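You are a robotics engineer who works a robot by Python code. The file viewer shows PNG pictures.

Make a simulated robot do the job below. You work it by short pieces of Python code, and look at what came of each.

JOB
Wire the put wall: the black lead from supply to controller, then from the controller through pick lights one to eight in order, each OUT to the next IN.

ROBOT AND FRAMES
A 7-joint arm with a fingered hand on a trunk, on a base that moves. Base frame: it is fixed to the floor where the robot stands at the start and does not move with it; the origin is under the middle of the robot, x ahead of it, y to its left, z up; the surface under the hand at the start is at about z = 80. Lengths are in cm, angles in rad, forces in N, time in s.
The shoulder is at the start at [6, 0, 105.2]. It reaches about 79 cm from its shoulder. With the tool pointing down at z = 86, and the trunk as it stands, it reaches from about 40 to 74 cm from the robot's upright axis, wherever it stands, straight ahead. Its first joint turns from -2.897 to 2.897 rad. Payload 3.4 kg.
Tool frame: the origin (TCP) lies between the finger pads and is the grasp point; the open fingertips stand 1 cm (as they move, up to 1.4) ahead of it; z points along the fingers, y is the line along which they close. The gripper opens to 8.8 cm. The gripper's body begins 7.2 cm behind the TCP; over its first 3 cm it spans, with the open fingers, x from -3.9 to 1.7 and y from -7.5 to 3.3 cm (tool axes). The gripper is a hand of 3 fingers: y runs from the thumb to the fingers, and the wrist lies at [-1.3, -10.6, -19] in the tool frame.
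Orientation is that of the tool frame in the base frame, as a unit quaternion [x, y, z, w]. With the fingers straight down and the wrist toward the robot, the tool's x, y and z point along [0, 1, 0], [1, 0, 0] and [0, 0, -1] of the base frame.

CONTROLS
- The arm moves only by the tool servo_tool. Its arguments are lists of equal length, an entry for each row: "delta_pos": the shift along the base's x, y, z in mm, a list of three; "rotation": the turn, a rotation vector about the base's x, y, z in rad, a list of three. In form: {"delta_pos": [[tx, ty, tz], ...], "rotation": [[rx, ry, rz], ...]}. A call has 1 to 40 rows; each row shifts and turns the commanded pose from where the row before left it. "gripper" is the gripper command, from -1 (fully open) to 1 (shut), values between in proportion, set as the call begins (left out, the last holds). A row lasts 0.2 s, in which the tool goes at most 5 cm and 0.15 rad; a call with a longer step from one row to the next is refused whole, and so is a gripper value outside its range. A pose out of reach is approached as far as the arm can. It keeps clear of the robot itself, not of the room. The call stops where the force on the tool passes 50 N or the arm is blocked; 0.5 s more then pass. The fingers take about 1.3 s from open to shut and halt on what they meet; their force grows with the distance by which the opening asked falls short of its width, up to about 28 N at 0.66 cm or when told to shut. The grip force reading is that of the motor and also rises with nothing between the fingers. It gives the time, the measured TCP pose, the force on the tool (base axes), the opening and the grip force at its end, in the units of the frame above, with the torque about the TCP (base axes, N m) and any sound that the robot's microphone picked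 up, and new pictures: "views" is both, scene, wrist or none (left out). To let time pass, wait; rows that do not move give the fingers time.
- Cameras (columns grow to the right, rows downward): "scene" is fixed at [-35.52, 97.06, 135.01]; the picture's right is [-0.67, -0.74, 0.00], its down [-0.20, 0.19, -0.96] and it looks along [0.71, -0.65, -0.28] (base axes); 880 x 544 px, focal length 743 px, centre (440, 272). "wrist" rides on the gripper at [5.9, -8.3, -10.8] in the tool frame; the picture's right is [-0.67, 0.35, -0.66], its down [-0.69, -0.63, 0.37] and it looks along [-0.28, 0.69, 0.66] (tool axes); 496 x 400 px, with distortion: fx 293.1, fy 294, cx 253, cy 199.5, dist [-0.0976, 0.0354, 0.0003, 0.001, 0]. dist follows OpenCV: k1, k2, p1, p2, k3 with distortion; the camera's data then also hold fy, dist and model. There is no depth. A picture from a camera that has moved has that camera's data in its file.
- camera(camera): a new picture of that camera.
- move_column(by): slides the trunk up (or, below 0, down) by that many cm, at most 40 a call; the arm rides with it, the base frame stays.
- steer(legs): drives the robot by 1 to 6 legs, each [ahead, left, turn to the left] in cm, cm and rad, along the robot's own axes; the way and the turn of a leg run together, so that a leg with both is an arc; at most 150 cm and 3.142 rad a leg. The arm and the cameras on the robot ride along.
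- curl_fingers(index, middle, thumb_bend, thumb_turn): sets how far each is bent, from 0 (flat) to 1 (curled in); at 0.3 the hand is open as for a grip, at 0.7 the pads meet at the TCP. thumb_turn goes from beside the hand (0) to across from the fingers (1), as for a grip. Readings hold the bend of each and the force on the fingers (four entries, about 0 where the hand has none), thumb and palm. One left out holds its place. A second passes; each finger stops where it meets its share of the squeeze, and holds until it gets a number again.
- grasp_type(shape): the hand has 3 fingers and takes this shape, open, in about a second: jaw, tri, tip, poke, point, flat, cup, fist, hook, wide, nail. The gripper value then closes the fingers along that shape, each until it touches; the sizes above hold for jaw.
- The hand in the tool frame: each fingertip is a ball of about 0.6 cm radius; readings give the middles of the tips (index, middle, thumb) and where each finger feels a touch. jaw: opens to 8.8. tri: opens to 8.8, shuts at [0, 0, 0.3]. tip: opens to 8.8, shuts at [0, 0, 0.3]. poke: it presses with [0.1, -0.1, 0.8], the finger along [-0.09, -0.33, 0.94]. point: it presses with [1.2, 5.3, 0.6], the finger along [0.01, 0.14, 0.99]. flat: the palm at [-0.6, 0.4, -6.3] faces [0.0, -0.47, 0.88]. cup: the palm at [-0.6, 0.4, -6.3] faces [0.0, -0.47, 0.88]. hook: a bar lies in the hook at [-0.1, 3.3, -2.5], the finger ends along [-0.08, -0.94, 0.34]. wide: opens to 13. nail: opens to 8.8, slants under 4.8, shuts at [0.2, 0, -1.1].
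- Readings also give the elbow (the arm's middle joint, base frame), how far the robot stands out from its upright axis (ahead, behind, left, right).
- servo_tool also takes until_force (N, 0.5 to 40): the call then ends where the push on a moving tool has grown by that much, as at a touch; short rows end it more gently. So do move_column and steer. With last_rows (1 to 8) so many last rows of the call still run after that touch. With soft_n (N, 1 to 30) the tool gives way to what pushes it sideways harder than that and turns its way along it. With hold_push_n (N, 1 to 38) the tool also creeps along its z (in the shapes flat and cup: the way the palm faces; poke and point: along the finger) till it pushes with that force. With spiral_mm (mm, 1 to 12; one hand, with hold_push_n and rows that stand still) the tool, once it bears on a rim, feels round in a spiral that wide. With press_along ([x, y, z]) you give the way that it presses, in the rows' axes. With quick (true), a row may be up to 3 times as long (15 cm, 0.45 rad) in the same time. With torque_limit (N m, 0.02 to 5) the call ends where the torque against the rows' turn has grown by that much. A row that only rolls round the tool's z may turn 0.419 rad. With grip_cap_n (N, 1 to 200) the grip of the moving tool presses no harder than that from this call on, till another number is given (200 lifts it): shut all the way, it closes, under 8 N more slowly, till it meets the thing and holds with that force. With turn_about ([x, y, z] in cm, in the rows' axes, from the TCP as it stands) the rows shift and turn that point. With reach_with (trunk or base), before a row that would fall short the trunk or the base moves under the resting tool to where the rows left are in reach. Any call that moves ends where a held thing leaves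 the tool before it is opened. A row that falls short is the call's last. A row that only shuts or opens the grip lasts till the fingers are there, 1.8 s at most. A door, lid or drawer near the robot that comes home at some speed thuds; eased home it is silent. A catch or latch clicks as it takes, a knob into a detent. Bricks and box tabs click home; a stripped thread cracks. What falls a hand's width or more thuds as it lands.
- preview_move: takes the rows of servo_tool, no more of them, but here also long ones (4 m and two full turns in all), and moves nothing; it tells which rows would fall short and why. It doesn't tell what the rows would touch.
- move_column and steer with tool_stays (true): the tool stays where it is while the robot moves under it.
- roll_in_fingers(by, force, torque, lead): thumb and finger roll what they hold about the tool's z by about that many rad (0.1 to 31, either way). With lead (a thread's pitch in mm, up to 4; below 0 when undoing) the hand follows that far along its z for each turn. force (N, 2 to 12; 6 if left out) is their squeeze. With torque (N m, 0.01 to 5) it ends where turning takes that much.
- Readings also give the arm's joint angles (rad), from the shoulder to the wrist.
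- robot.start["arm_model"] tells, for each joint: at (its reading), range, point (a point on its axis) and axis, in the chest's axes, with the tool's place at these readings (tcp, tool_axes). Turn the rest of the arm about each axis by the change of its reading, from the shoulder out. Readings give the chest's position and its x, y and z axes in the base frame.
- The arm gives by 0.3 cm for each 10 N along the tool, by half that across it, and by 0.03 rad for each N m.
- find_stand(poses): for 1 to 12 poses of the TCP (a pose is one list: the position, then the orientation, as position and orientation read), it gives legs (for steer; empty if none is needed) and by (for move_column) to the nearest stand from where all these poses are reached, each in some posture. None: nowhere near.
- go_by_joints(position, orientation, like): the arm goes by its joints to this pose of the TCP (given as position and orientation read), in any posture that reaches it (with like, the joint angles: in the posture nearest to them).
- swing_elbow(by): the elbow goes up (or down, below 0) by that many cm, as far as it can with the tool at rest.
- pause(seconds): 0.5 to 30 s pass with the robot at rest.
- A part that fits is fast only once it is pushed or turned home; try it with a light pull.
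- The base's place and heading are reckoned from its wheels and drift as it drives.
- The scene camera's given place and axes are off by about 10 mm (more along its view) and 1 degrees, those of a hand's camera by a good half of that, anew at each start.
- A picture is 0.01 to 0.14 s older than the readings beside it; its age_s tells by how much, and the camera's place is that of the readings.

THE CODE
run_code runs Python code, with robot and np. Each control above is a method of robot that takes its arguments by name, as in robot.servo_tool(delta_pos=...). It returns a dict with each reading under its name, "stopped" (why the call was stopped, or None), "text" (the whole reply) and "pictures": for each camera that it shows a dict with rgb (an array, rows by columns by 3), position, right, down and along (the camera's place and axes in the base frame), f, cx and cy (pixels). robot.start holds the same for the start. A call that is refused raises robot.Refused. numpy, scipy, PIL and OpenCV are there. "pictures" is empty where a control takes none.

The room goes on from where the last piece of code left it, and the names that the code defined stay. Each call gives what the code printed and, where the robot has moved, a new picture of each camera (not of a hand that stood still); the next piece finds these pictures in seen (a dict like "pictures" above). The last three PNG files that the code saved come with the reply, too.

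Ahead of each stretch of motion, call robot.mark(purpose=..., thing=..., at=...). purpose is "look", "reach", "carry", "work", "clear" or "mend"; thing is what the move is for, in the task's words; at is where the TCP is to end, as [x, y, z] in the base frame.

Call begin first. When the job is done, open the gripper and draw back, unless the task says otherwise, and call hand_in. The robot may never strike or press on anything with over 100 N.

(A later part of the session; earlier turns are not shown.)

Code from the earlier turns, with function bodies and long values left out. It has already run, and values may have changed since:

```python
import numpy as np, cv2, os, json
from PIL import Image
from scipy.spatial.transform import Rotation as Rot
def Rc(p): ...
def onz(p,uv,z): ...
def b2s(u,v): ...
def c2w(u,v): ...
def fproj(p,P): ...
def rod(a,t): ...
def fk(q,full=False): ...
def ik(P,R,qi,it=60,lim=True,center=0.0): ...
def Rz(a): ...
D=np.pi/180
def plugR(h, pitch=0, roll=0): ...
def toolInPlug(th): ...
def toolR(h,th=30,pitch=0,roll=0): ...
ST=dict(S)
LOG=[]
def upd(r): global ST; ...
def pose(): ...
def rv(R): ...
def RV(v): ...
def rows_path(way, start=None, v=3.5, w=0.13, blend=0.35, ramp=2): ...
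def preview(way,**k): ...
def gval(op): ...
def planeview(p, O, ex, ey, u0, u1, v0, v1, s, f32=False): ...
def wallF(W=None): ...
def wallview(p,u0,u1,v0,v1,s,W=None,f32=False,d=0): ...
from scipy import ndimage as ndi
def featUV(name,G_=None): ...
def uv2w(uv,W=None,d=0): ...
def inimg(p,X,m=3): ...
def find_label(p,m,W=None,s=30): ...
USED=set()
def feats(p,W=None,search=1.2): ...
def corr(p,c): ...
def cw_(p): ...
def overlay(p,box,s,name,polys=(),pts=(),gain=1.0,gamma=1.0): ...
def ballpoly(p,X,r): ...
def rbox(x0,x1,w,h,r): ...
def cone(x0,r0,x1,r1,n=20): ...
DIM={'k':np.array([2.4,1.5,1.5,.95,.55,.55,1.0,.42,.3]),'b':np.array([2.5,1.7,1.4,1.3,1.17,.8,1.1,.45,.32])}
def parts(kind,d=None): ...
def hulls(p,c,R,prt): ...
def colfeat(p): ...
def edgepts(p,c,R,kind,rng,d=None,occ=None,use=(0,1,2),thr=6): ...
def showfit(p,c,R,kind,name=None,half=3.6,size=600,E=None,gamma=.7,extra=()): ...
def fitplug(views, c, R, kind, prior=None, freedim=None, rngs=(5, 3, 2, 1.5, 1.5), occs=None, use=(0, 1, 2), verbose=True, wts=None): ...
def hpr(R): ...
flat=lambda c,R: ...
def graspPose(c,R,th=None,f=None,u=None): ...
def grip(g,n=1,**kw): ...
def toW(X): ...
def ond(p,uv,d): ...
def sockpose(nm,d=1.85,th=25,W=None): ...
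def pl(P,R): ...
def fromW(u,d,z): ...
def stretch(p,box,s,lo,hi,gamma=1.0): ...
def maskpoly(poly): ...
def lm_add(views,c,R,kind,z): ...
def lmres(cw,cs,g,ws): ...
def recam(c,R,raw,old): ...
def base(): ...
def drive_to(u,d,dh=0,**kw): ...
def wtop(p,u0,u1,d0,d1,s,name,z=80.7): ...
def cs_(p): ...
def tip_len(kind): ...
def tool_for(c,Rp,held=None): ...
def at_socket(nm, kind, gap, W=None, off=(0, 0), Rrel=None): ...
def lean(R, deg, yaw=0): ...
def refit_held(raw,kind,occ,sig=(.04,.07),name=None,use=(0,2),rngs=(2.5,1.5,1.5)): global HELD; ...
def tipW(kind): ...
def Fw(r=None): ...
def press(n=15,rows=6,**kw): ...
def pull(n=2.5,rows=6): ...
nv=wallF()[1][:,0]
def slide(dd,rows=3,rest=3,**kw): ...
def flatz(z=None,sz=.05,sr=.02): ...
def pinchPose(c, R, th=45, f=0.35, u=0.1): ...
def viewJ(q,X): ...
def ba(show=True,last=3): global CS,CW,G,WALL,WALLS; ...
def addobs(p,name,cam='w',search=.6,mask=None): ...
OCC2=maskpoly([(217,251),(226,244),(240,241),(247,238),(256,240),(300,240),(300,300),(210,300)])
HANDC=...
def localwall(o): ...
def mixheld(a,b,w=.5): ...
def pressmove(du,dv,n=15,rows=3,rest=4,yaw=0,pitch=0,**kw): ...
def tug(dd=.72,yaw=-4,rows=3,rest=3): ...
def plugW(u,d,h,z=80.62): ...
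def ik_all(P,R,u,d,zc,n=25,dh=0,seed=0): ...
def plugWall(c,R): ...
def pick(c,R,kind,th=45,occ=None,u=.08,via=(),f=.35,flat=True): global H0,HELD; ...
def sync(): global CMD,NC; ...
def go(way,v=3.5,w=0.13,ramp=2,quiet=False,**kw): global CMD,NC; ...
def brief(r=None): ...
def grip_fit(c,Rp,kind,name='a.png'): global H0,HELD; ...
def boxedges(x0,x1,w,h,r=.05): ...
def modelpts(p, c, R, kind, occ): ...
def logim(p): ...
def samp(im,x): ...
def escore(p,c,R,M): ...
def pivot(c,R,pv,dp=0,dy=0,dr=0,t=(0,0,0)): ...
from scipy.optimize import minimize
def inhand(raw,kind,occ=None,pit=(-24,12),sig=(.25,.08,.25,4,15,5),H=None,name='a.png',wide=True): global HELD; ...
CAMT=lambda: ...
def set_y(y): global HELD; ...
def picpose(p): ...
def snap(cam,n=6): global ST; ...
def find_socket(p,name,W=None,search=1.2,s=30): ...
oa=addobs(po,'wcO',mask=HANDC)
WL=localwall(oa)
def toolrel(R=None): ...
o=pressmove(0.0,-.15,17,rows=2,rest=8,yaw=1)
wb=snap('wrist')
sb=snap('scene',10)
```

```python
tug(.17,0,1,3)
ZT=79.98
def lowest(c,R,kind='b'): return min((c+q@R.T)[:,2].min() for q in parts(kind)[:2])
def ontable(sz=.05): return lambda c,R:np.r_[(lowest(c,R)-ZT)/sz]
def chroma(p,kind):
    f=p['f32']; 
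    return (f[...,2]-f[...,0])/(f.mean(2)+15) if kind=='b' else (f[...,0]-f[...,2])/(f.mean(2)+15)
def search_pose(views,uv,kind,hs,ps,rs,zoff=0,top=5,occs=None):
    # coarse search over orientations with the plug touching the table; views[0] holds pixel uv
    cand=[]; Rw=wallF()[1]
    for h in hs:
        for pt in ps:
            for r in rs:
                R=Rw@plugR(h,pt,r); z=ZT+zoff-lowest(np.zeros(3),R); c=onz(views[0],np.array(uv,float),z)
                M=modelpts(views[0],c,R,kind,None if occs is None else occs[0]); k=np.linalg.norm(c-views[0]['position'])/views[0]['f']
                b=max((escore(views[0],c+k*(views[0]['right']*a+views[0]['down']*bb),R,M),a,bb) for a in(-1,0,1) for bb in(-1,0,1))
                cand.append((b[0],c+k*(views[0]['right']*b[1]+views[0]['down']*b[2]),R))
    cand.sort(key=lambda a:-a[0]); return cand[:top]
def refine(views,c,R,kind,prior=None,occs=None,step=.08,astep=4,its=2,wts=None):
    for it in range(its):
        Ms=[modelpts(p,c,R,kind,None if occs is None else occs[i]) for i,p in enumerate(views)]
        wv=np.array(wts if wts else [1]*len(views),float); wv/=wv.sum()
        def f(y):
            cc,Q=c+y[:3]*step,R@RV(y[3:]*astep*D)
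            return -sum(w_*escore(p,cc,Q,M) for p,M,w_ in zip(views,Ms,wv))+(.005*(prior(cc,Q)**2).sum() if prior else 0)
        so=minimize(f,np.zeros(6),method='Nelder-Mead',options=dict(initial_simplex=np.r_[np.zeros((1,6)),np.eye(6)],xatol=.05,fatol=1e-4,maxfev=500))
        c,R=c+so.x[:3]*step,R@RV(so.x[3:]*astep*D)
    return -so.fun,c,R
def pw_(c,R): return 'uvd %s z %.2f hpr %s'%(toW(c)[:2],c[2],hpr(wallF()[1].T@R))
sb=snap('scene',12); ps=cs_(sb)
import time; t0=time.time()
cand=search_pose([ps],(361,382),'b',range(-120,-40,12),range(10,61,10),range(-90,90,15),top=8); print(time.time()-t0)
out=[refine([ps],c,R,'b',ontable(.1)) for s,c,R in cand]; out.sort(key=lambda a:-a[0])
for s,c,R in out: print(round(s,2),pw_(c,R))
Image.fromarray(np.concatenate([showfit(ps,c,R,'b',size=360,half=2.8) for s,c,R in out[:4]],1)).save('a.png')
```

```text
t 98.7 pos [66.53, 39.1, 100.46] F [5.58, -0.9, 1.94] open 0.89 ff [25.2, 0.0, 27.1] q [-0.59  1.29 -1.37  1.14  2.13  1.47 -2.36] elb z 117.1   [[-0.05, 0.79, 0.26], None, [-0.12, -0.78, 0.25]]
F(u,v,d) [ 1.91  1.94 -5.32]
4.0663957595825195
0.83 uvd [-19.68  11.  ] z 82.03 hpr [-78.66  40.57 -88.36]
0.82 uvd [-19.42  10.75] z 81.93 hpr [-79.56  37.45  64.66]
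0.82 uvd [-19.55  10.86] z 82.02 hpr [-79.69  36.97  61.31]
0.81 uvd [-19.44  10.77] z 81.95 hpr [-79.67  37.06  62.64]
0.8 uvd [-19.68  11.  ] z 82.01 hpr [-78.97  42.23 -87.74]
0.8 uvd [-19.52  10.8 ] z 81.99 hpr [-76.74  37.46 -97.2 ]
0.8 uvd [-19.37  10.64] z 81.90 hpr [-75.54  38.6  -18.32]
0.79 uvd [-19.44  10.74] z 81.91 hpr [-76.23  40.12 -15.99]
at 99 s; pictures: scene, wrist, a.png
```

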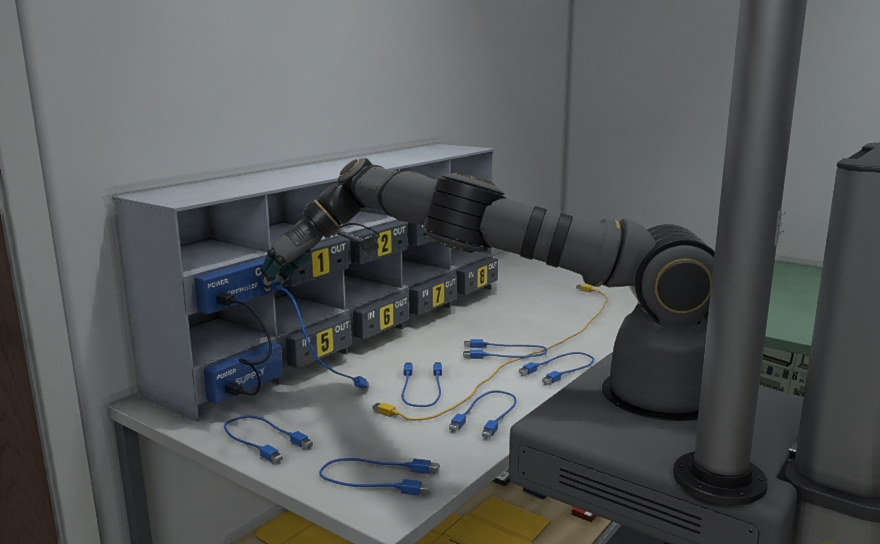

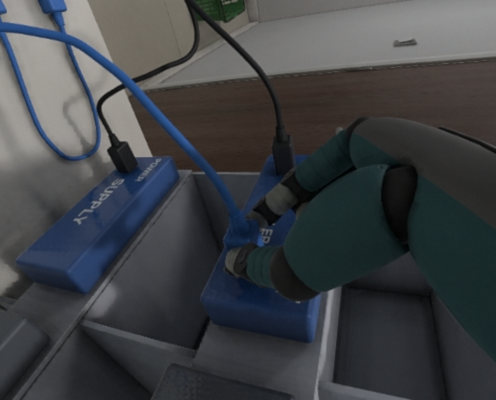

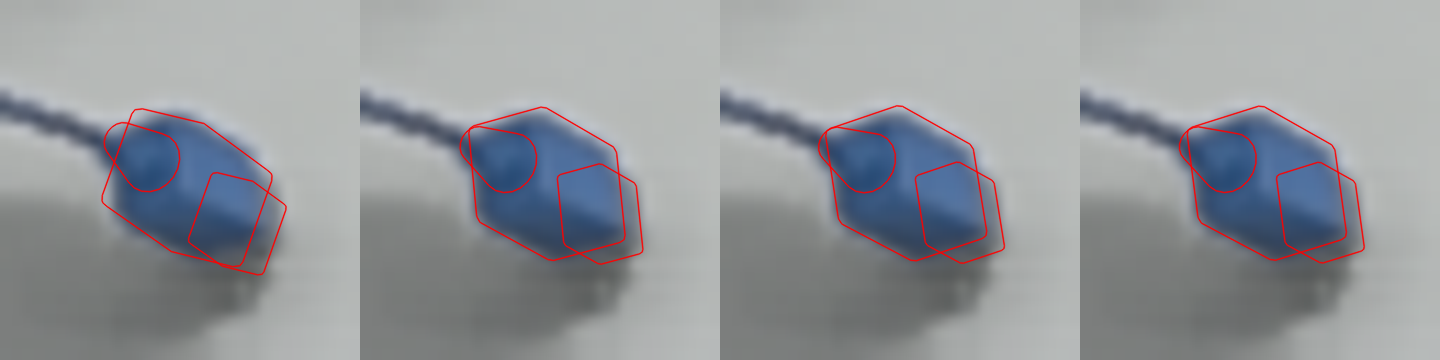

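```python
c2,R2=out[1][1],out[1][2]@plugR(0,0,-90); print(pw_(c2,R2))
HP={'index':[0,2.3,.3],'thumb':[0,-2.3,.3],'knuckle':[0,3,-6],'palm':[-1,-2,-8],'flange':[-1.3,-6.4,-13.4],'wrist':[-1.3,-10.6,-19],'cam':[5.7,-9.6,-11.5]}
def handW(P,R): print({k:toW(P+R@np.array(v)).round(1).tolist() for k,v in HP.items()})
for rr in(0,10):
    Pg,Rg=pinchPose(c2,R2@plugR(0,0,rr),45,f=.45,u=0); handW(Pg,Rg)
Pg,Rg=pinchPose(c2,R2,45,f=.45,u=0)
P,R=pose(); Ph=Pg+[0,0,4.5]-wallF()[1][:,1]*1.5
way=[(P+[0,0,3.5]-nv*2,R),(fromW(-23,9,103),R),(fromW(-17,11,96),Rg),(Ph,Rg)]
preview(way+[(Pg,Rg)])
def ikq(P,R,qi=None,**k):
    Rb=np.array(ST['chest axes']).T; return ik(Rb.T@(P-ST['chest position']),Rb.T@R,ST['joint angles'] if qi is None else qi,**k)
print(ikq(Pg,Rg),ikq(Pg,Rg,center=.15))
```

```text
uvd [-19.42  10.75] z 81.93 hpr [-79.56  37.45 -25.34]
{'index': [-20.7, 8.9, 81.4], 'thumb': [-18.8, 12.7, 83.0], 'knuckle': [-22.4, 6.6, 87.1], 'palm': [-19.9, 9.8, 90.8], 'flange': [-19.0, 11.9, 97.3], 'wrist': [-18.5, 14.0, 104.0], 'cam': [-23.4, 18.4, 96.1]}
{'index': [-20.5, 8.7, 81.7], 'thumb': [-19.0, 12.9, 82.7], 'knuckle': [-21.9, 7.1, 87.7], 'palm': [-19.7, 11.0, 90.8], 'flange': [-18.9, 14.1, 97.0], 'wrist': [-18.5, 17.0, 103.3], 'cam': [-24.0, 19.8, 95.1]}
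20 rows; every row is in reach
fingertips at the last pose, as now bent (base frame): [[59.9, 28.6, 81.9], [60.6, 28.8, 87.3], [58.5, 27.3, 82.8]]
(array([-0.72,  1.53, -1.33,  1.35,  1.73,  1.16, -1.2 ]), np.float64(4.403556428177393e-08)) (array([-0.6 ,  1.27, -1.  ,  1.35,  1.38,  0.91, -1.2 ]), np.float64(1.441011290780276e-07))
at 99 s; pictures: scene, wrist
```

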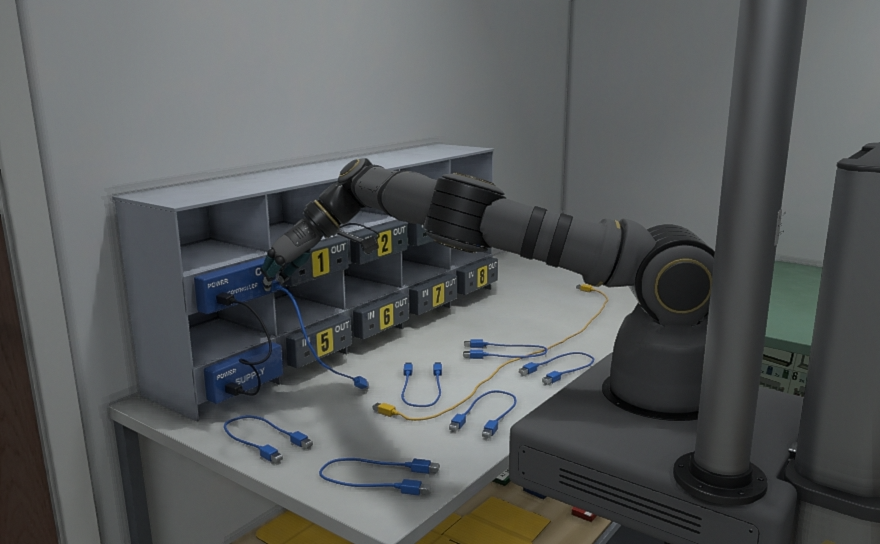

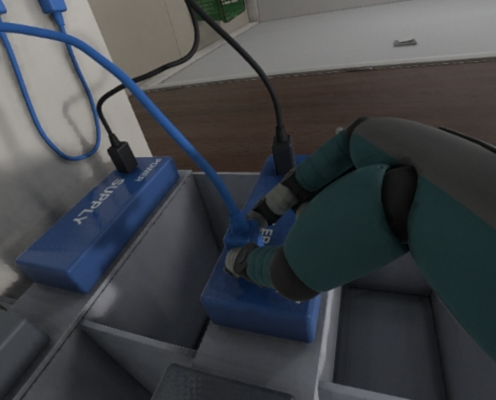

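```python
robot.mark(purpose='clear',thing='blue plug in controller OUT',at=way[0][0].tolist())
grip(gval(3.4)); sync()
robot.mark(purpose='reach',thing='blue lead, second plug for light 1 IN',at=Pg.tolist())
go(way,v=3)
wa=snap('wrist'); sa=snap('scene',10); addobs(wa,'wB2'); ba(last=1)
a=showfit(cw_(wa),c2,R2,'b',size=600,half=3.5); b=showfit(cs_(sa),c2,R2,'b',size=600,half=5)
Image.fromarray(np.concatenate([a,b],1)).save('a.png')
```

```text
t 101.0 pos [66.45, 39.18, 100.58] F [0.8, -0.06, 0.26] open 3.34 ff [0.1, 0.0, 0.0] q [-0.59  1.29 -1.37  1.14  2.13  1.47 -2.36] elb z 116.88   
t 105.4 pos [59.65, 26.46, 86.84] F [-0.2, -0.7, -0.9] open 3.35 ff [0.0, 0.0, 0.0] q [-0.7   1.48 -1.43  1.38  1.71  1.26 -1.22] elb z 111.78   
   err [-0.08 -0.09 -0.16] [0.23 0.11 0.1 ]
wB2 6I
CW [0.05 0.79 0.39] [-0.12  0.41 -0.24] WALL [ 73.66  10.5  100.29] 10.61
  wB2 1 mean [-0.21 -0.06] chi 0.13
at 105 s; pictures: scene, wrist, a.png
```

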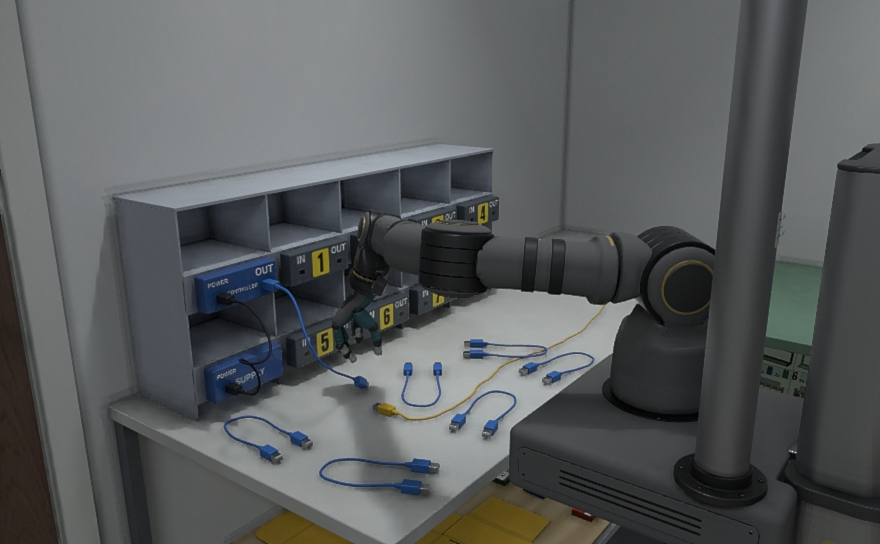

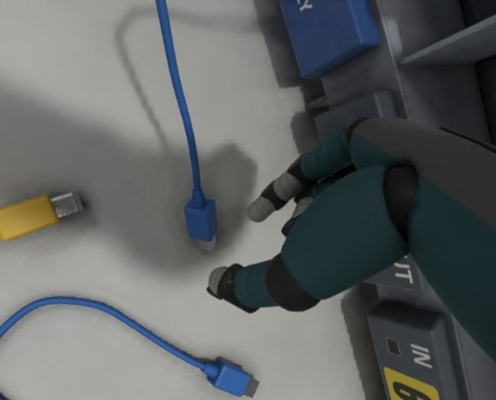

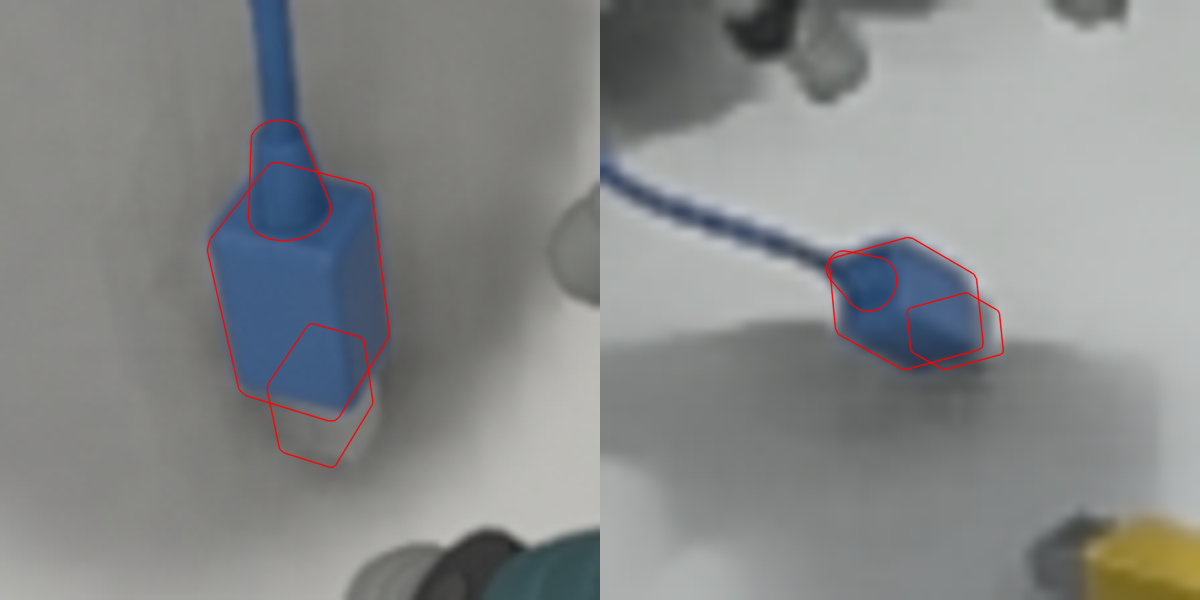

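```python
def linim(p):
    if 'lin' not in p: p['lin']=cv2.GaussianBlur(np.sqrt(p['f32']+4)*.2,(0,0),.5)
    return p['lin']
logim=linim
def escore(p,c,R,M):
    x=fproj(p,c+M[0]@R.T)[None]; im=linim(p); g=np.linalg.norm(samp(im,x+M[1]*.8)-samp(im,x-M[1]*.8),axis=-1)[0]
    return (np.tanh(g/.4)*M[2]).sum()/M[2].sum()
def twohyp(raws,c,R,kind='b',prior=None,rolls=(0,-20,20),name='a.png',occ=None):
    V=[cw_(raws[0])]+[cs_(x) for x in raws[1:]]; outs=[]
    for base_ in(0,90):
        o=[]
        for dr in rolls:
            c1,R1,_,_=fitplug(V,c,R@plugR(0,0,base_+dr),kind,prior,verbose=False,rngs=(6,4,2.5,1.5,1.5),wts=[1,.4],occs=[occ,None])
            o.append(refine(V,c1,R1,kind,prior,wts=[1,.25][:len(V)],step=.03,astep=1.5,its=1,occs=[occ,None]))
        o.sort(key=lambda a:-a[0]); outs.append(o[0]); print(base_,[round(a[0],3) for a in o],pw_(*o[0][1:]),'low %.2f'%lowest(*o[0][1:]))
    ims=[]
    for s,c1,R1 in outs:
        M=modelpts(V[0],c1,R1,kind,occ); u=fproj(V[0],c1); r=int(2.9*V[0]['f']/((c1-V[0]['position'])@V[0]['along'])); b=[int(u[0])-r,int(u[1])-r,int(u[0])+r,int(u[1])+r]
        ims.append(cv2.resize(overlay(raws[0],b,480/(2*r),None,(),[(fproj(V[0],c1+M[0]@R1.T),(255,255,0))],gamma=.7),(480,480)))
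    ims.append(cv2.resize(overlay(raws[0],b,480/(2*r),None,gamma=.7),(480,480)))
    if name: Image.fromarray(np.concatenate(ims,1)).save(name)
    return outs
outs=twohyp([wa,sa],c2,R2,prior=ontable(.15))
```

```text
0 [np.float64(0.567), np.float64(0.567), np.float64(0.567)] uvd [-19.54  10.75] z 82.00 hpr [-77.34  41.13 -21.65] low 80.00
90 [np.float64(0.64), np.float64(0.64), np.float64(0.64)] uvd [-19.41  10.72] z 81.89 hpr [-80.6   36.64  59.91] low 79.92
at 105 s; pictures: a.png
```

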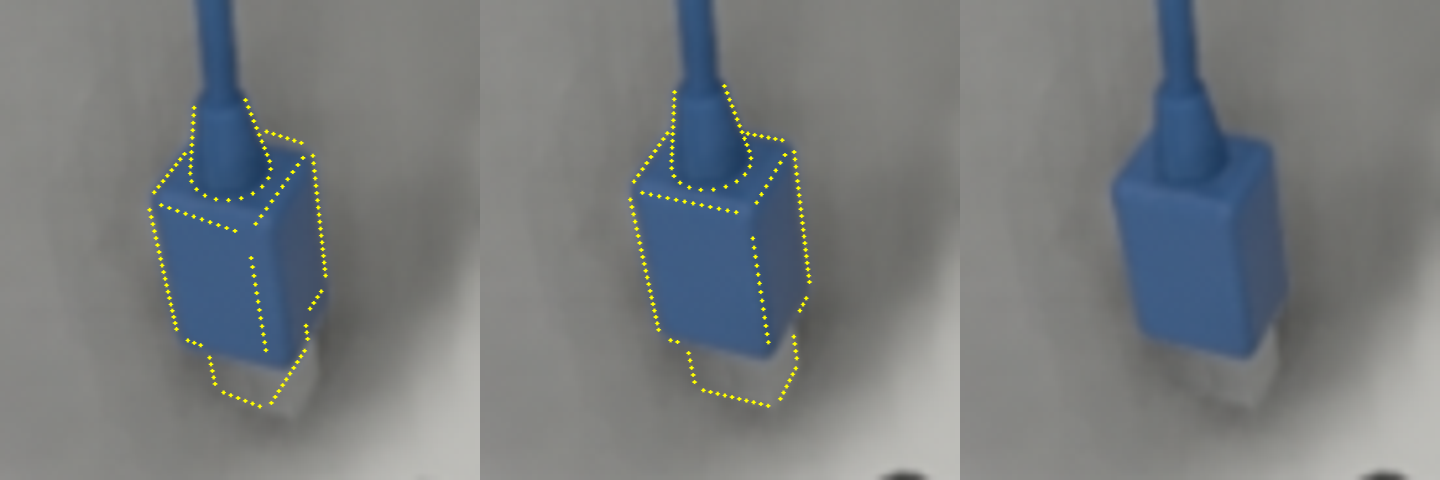

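```python
s,c2,R2=outs[1]
HP['thumbbase']=[0,-4.6,-4]
for rr in(-15,-10,-5):
    Pg,Rg=pinchPose(c2,R2@plugR(0,0,rr),45,f=.5,u=0); handW(Pg,Rg); print(ikq(Pg,Rg))
Pg,Rg=pinchPose(c2,R2@plugR(0,0,-10),45,f=.5,u=0)
Ph=Pg-Rg[:,2]*2.2-Rg[:,0]*1.6
handW(Ph,Rg)
Hn=(Rg.T@(c2-Pg),Rg.T@R2@plugR(0,0,-10)); HELD=Hn; Pf,Rf=at_socket('1I','b',2.2)
preview([(Ph,Rg),(Pg,Rg),(Pg+[0,0,6],Rg),(fromW(-20,9,98),Rf),(Pf,Rf)])
```

```text
{'index': [-19.1, 9.0, 83.5], 'thumb': [-20.5, 12.6, 80.9], 'knuckle': [-20.1, 11.9, 89.1], 'palm': [-21.0, 17.1, 87.9], 'flange': [-23.0, 23.5, 89.8], 'wrist': [-25.3, 29.7, 92.1], 'cam': [-30.2, 22.5, 86.6], 'thumbbase': [-22.0, 16.6, 83.1]}
(array([-1.45,  2.06, -1.26,  1.94,  2.86,  0.35, -0.74]), np.float64(1.8161640543659643))
{'index': [-19.0, 9.2, 83.6], 'thumb': [-20.6, 12.4, 80.8], 'knuckle': [-20.1, 12.3, 89.0], 'palm': [-21.3, 17.4, 87.5], 'flange': [-23.6, 23.8, 89.0], 'wrist': [-26.2, 30.1, 90.8], 'cam': [-30.8, 22.2, 85.9], 'thumbbase': [-22.3, 16.6, 82.8]}
(array([-1.49,  2.06, -1.24,  1.91,  2.86,  0.24, -0.65]), np.float64(3.4700429234582986))
{'index': [-18.9, 9.3, 83.7], 'thumb': [-20.7, 12.3, 80.7], 'knuckle': [-20.1, 12.8, 88.9], 'palm': [-21.6, 17.7, 87.0], 'flange': [-24.2, 24.1, 88.1], 'wrist': [-27.1, 30.3, 89.6], 'cam': [-31.3, 21.9, 85.3], 'thumbbase': [-22.6, 16.5, 82.4]}
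(array([-1.51,  2.06, -1.22,  1.88,  2.86,  0.12, -0.56]), np.float64(4.582298395778071))
{'index': [-18.0, 11.1, 85.3], 'thumb': [-19.6, 14.3, 82.4], 'knuckle': [-19.0, 14.2, 90.6], 'palm': [-20.3, 19.4, 89.1], 'flange': [-22.6, 25.7, 90.6], 'wrist': [-25.2, 32.0, 92.5], 'cam': [-29.7, 24.1, 87.6], 'thumbbase': [-21.3, 18.5, 84.4]}
31 rows; every row is in reach
fingertips at the last pose, as now bent (base frame): [[64.4, 33.0, 100.3], [62.3, 29.9, 103.9], [65.2, 28.4, 100.3]]
at 105 s; pictures: scene, wrist
```

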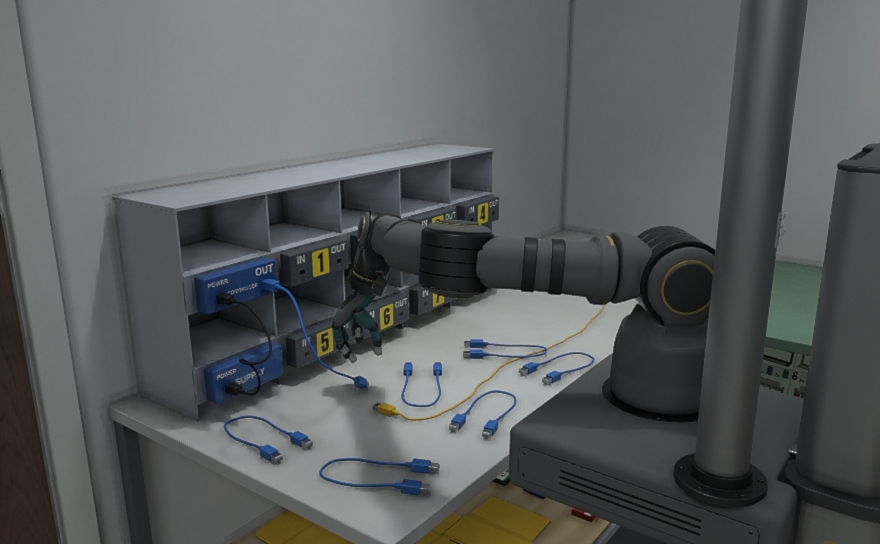

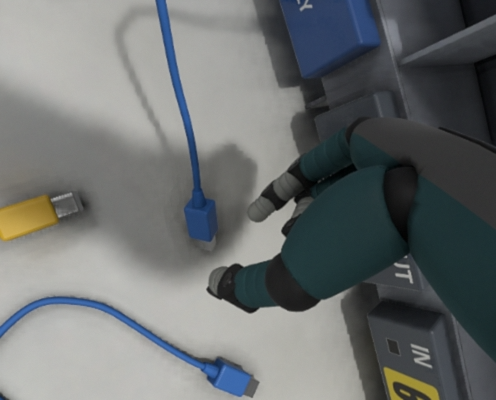

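```python
Rp2=R2@plugR(0,0,-13); Pg,Rg=pinchPose(c2,Rp2,45,f=.45,u=0); Pg=Pg+[0,0,.08]
Ph=Pg-Rg[:,2]*2.0-Rg[:,0]*1.4+[0,0,.5]
go([(Ph+[0,0,1],Rg),(Ph,Rg)],v=2.5)
wa=snap('wrist'); sa=snap('scene',8)
V=[cw_(wa),cs_(sa)]
c3,R3,_,E=fitplug(V[:1],c2,R2,'b',lambda c,R:np.r_[(c-c2)/.15,rv(R@R2.T)/.1]); print(pw_(c3,R3))
showfit(V[0],c3,R3,'b','a.png',size=500,E=E[0]);
```

```text
t 109.6 pos [57.73, 26.84, 84.54] F [0.2, -0.5, -0.6] open 3.35 ff [0.0, 0.0, 0.0] q [ 0.44  1.08  0.61  2.05  0.37 -1.35 -0.51] elb z 119.98   
   err [-0.08  0.07 -0.03] [ 0.01 -0.41 -0.11]
plug [59.62 27.53 81.86] h,p,r [-71.56  36.5   59.67] n [96] med [np.float64(0.08)] sd [0.04 0.02 0.02] [0.67 0.24 0.26] 
uvd [-19.32  10.66] z 81.86 hpr [-82.17  36.5   59.67]
at 110 s; pictures: scene, wrist, a.png
```

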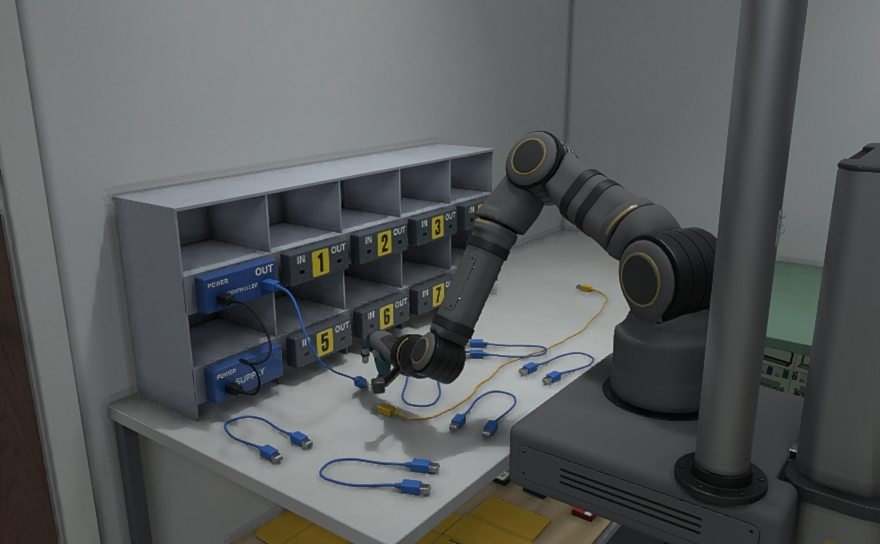

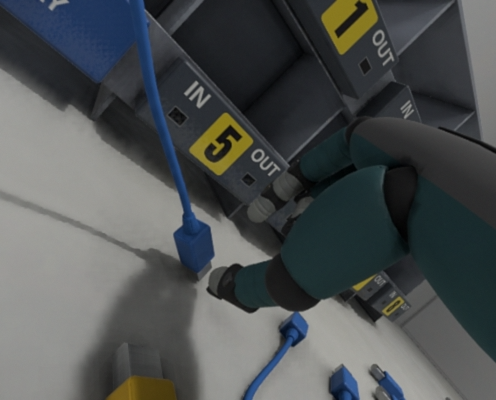

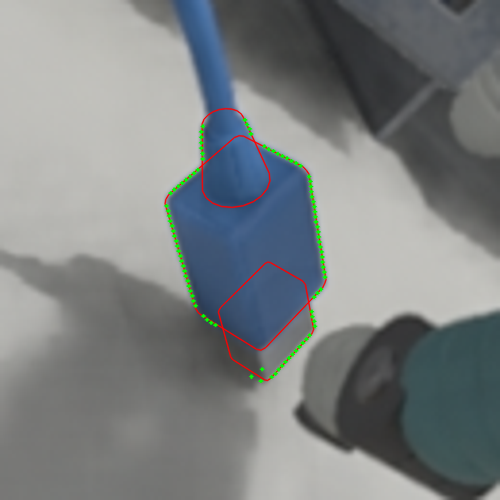

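```python
addobs(wa,'wB2b'); ba(last=1)
c2,R2=c3,R3
Rp2=R2@plugR(0,0,-13); Pg,Rg=pinchPose(c2,Rp2,45,f=.45,u=0)
nail=lambda P,R,op=2.3:min((P+R@np.array([x,s*(op+.3),1.02]))[2] for s in(-1,1) for x in(-.3,.3))
print('nail',nail(Pg,Rg)); Pg=Pg+Rg[:,1]*max(0,(80.15-nail(Pg,Rg))/Rg[2,1]); print('nail',nail(Pg,Rg),Rp2.T@(Pg-c2))
o=go([(Pg,Rg)],v=1.0,ramp=1,until_force=2.5)
if not o['stopped']:
    grip(1)
    wa=snap('wrist'); P,R=pose(); HELD=(R.T@(c2+Rp2[:,1]*((P-c2)@Rp2[:,1])-P),R.T@Rp2@plugR(0,0,5)); print(HELD[0])
    c,Q=inhand(wa,'b',pit=(-9,9),sig=(.2,.06,.2,4,8,8))
    print(hpr(toolInPlug(45)@HELD[1]))
```

```text
wB2b 1O 5I 8I 8O 5tl 5tr 5bl 5br 8tl 8tr 8bl 8br
CW [0.   0.77 0.41] [-0.18  0.4  -0.24] WALL [ 73.63  10.49 100.23] 10.57
  wB2b 12 mean [-0.25  0.14] chi 0.83
nail 80.03296742519633
nail 80.15 [-0.68  0.2   0.23]
t 111.2 pos [59.37, 27.82, 82.51] F [-0.8, 0.3, -0.5] open 3.35 ff [0.1, 0.1, 0.0] q [ 0.39  1.18  0.6   1.92  0.38 -1.34 -0.55] elb z 117.45   
   err [-0.11 -0.04  0.  ] [-0.35 -0.09  0.27]
t 112.6 pos [59.37, 27.81, 82.51] F [-0.05, 0.02, -0.1] open 1.13 ff [25.8, 0.0, 25.9] q [ 0.39  1.18  0.6   1.92  0.38 -1.34 -0.55] elb z 117.45   [[0.13, 0.79, 0.29], None, [-0.06, -0.96, 0.17]]
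[-0.25 -0.    0.5 ]
inhand 0.71 [ 0.01 -0.   -0.02 -1.01  0.92 -0.75] alt pitch [0.58 0.56 0.89] | rel wall hpr [-82.02  37.86  51.  ] tip uvd [-17.36 -19.81  10.25] pinch in plug [-0.33 -0.   -0.01]
[-1.08  1.11  4.49]
at 113 s; pictures: scene, wrist, a.png
```

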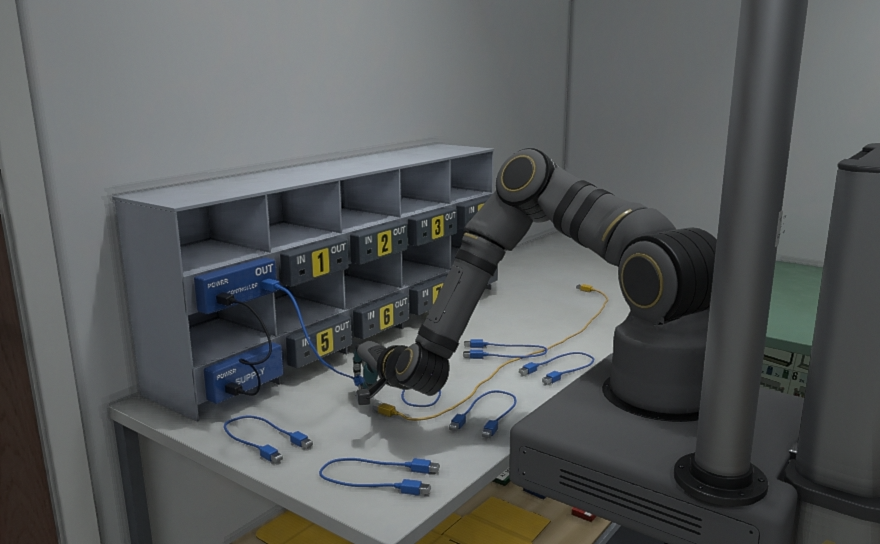

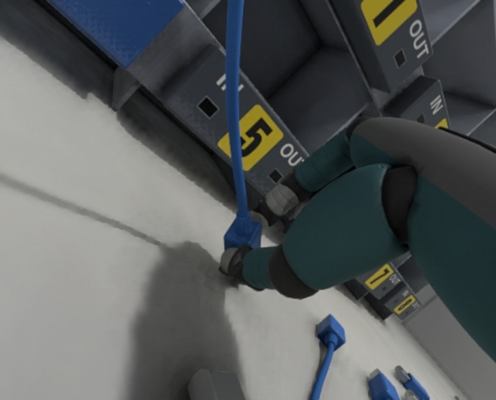

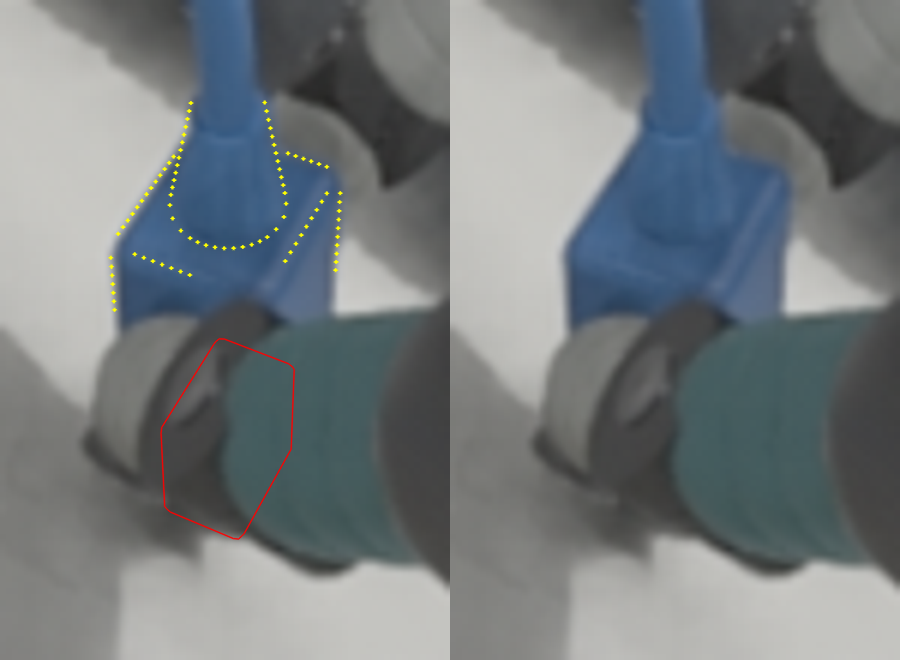

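```python
def slerp(Ra,Rb,t): return RV(rv(Rb@Ra.T)*t)@Ra
def align_view(nm,kind,pit=(-15,9),wide=True,sig=(.2,.05,.2,4,10,4)):
    global wa,sa,WL,oa
    wa=snap('wrist'); sa=snap('scene'); oa=addobs(wa,'w'+nm,mask=HANDC); ba(last=1); WL=localwall(oa)
    c,Q=inhand(wa,kind,pit=pit,wide=wide,sig=sig,name='a.png')
    a=np.array(Image.open('a.png')); b=showfit(cs_(sa),c,Q,'b',size=a.shape[0],half=4)
    Image.fromarray(np.concatenate([a,b],1)).save('a.png'); return c,Q
P,R=pose(); Pf,Rf=at_socket('1I','b',2.2)
robot.mark(purpose='carry',thing='blue lead, second plug to light 1 IN',at=Pf.tolist())
way=[(P+[0,0,5],R),(fromW(-19.5,11,94),slerp(R,Rf,.55)),(Pf-nv*2,Rf),(Pf,Rf)]
o=preview(way,v=3)
if 'every row' in o['text']:
    go(way,v=3); c,Q=align_view('1I','b')
```

```text
20 rows; every row is in reach
fingertips at the last pose, as now bent (base frame): [[64.4, 31.7, 100.2], [61.9, 30.2, 104.1], [64.8, 29.6, 100.5]]
t 117.2 pos [64.49, 30.68, 100.27] F [-0.6, 0.1, -0.7] open 0.87 ff [25.6, 0.0, 25.6] q [ 0.45  0.64  0.4   1.56 -2.18 -0.62  0.34] elb z 129.18   [[0.12, 0.78, 0.36], None, [0.02, -0.8, 0.2]]
   err [-0.09 -0.   -0.16] [ 0.    0.05 -0.21]
w1I 1I 5I 5tl
CW [0.   0.75 0.39] [-0.19  0.41 -0.21] WALL [ 73.62  10.51 100.24] 10.57
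  w1I 3 mean [-0.66 -0.39] chi 1.64
local shift u,v,d [-0.07 -0.03 -0.06]
inhand 0.63 [-0.22  0.01  0.    1.86  0.9  -0.85] alt pitch [0.52 0.66 0.69] | rel wall hpr [ 1.65  0.86 -0.92] tip uvd [-21.66  -0.25   2.47] pinch in plug [-0.1  -0.02 -0.01]
at 117 s; pictures: scene, wrist, a.png
```

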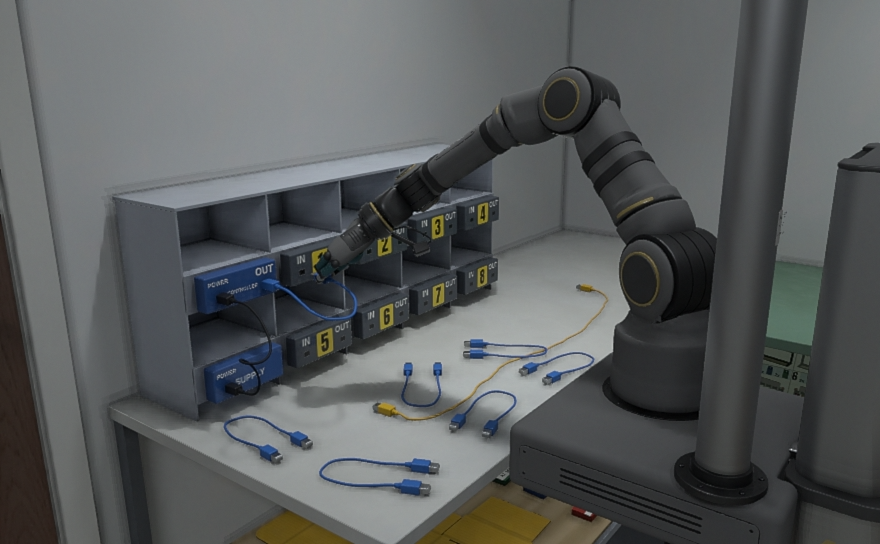

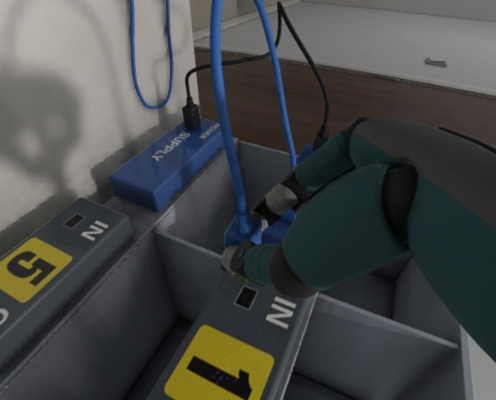

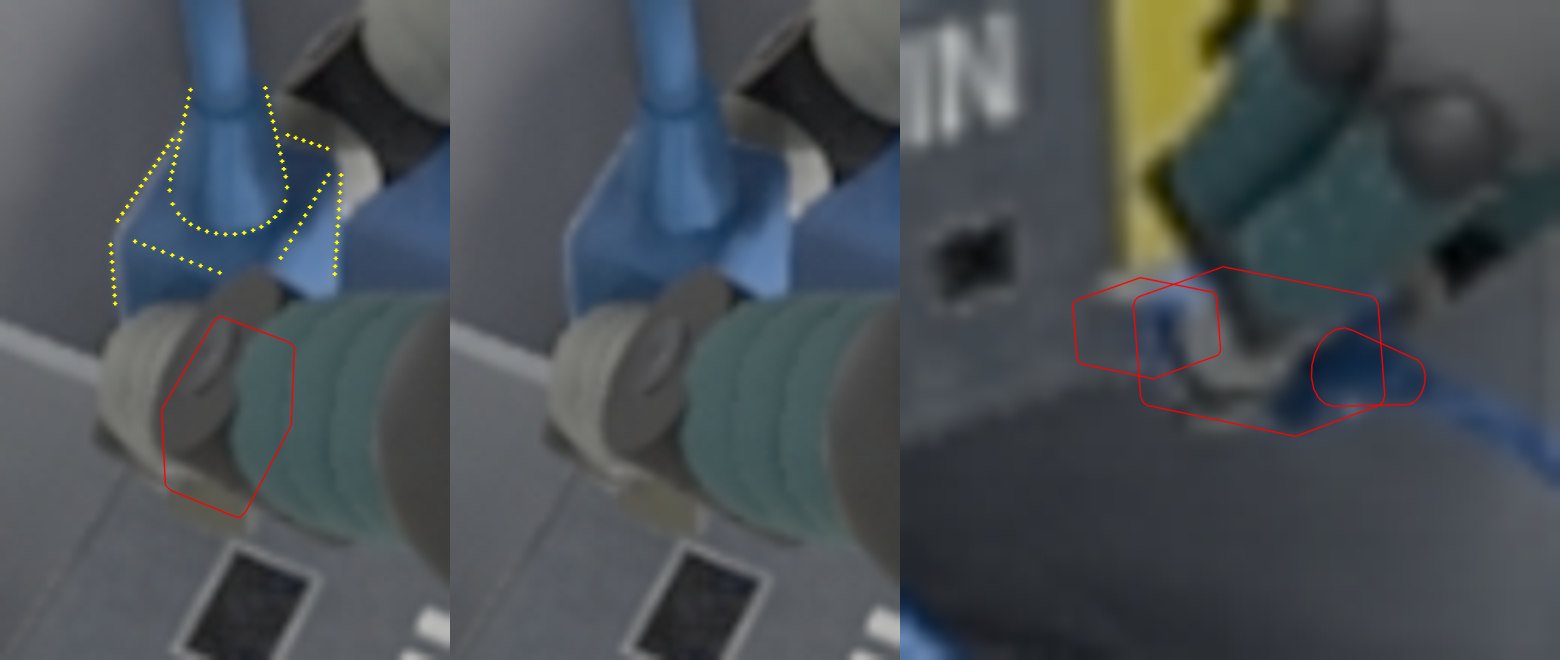

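```python
THP=np.array([(100,370),(105,340),(125,312),(165,303),(195,300),(215,278),(255,268),(280,282),(285,297),(450,290),(600,290),(600,560),(450,560),(350,548),(320,543),(250,510),(190,482),(160,488),(130,470),(95,440)])/6+[204.6,194.6]
def teal(p):
    f=p['f32']; m=f.mean(2)+10; return np.clip(np.minimum((f[...,1]-f[...,0])/m*5-.4,1.6-(f[...,2]-f[...,1])/m*7),0,1).astype(np.float32)
TEAL0=teal(wa)[236:292,236:272].copy()
def thumbmask(p,dil=1):
    r=cv2.matchTemplate(teal(p)[226:302,226:282],TEAL0,cv2.TM_SQDIFF); y,x=np.unravel_index(r.argmin(),r.shape)
    return ndi.binary_dilation(maskpoly(THP+[x-10,y-10]),iterations=dil)
def align_view(nm,kind,pit=(-15,9),wide=True,sig=(.2,.05,.2,4,10,4),new=True):
    global wa,sa,WL,oa
    if new: wa=snap('wrist'); sa=snap('scene'); oa=addobs(wa,'w'+nm,mask=HANDC); ba(last=1); WL=localwall(oa)
    c,Q=inhand(wa,kind,occ=thumbmask(wa),pit=pit,wide=wide,sig=sig,name='a.png')
    a=np.array(Image.open('a.png')); b=showfit(cs_(sa),c,Q,'b',size=a.shape[0],half=4)
    Image.fromarray(np.concatenate([a,b],1)).save('a.png'); return c,Q
c,Q=align_view('1I','b',pit=(-6,6),wide=False,new=False)
def insert(nm,kind,depth=-.9,off=(0,0),f=3.5):
    robot.mark(purpose='work',thing='plug into socket '+nm,at=at_socket(nm,kind,-1.2)[0].tolist())
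    sync(); o=go([at_socket(nm,kind,.7,WL,off),at_socket(nm,kind,depth,WL,off)],v=.5,ramp=1,until_force=f)
    print('tip',tipW(kind),'F',Fw()); return o
```

```text
inhand 0.65 [-0.03 -0.    0.01  0.93  0.32  0.06] alt pitch [0.55 0.57 0.33] | rel wall hpr [ 2.58  1.2  -0.85] tip uvd [-21.7   -0.26   2.5 ] pinch in plug [-0.07  0.   -0.02]
at 117 s; pictures: a.png
```

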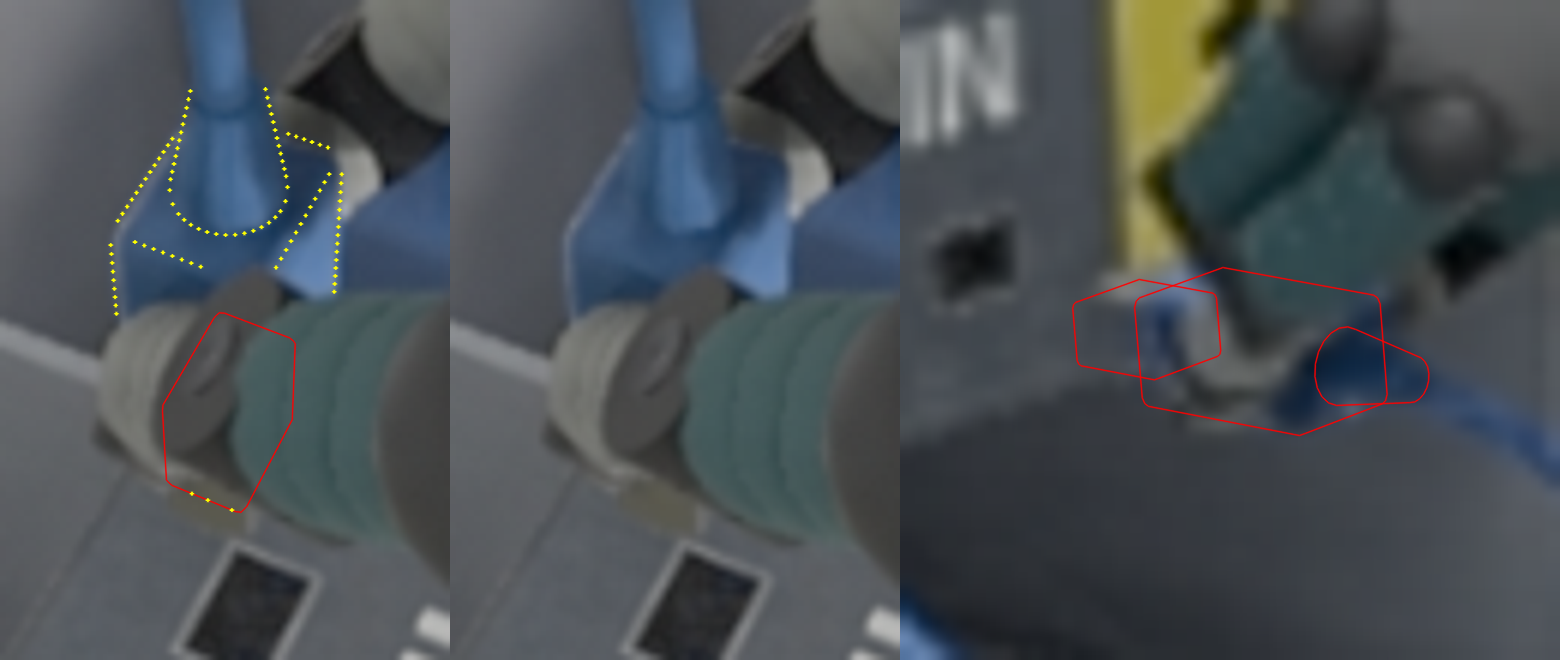

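```python
def pin_nose(raw,kind,px,sy=.05):
    global HELD
    p=cw_(raw); P,Rt=pose(); c0,R0=P+Rt@HELD[0],Rt@HELD[1]; d=DIM['b']; N=np.array([d[0]/2+d[3]-.04,-d[4]/2+.03,0])
    pr=lambda c,R:np.r_[(fproj(p,c+R@N)-px)/.35,((c-c0)@R0)[1]/sy,rv(R@R0.T)/(4*D)]
    s,c,Q=refine([p],c0,R0,kind,pr,occs=[thumbmask(raw,3)],step=.05,astep=2)
    HELD=(Rt.T@(c-P),Rt.T@Q); print('pinned %.2f'%s,'hpr',hpr(wallF()[1].T@Q),'tip',tipW(kind),'res',fproj(p,c+Q@N)-px); return c,Q
c,Q=pin_nose(wa,'b',np.array([238.8,280.3]))
insert('1I','b')
wb=snap('wrist'); c,Q=inhand(wb,'b',occ=thumbmask(wb,3),pit=(-6,6),wide=False,sig=(.15,.08,.15,3,6,3))
```

```text
pinned 0.58 hpr [-0.93 -0.85 -0.67] tip [-21.56  -0.17   2.42] res [-0.05  0.14]
t 119.4 pos [67.44, 31.25, 100.54] F [2.0, -0.7, -0.3] open 0.87 ff [26.3, 0.0, 25.5] q [ 0.38  0.74  0.33  1.36 -2.26 -0.7   0.45] elb z 127.36 STOP stopped in row 8: the force on the tool changed by as much as was aske  [[0.05, 0.79, 0.28], None, [-0.01, -0.75, 0.22]]
   err [-0.41 -0.1   0.13] [0.15 0.08 0.07]
tip [-21.55   0.1   -0.54] F [ 1.05 -0.3  -1.84]
inhand 0.65 [ 0.02  0.02  0.03 -0.25 -1.02 -0.7 ] alt pitch [-1.12 -0.81 -1.09] | rel wall hpr [-0.37 -1.16 -0.6 ] tip uvd [-21.6    0.05  -0.46] pinch in plug [-0.18 -0.02 -0.05]
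at 119 s; pictures: scene, wrist, a.png
```

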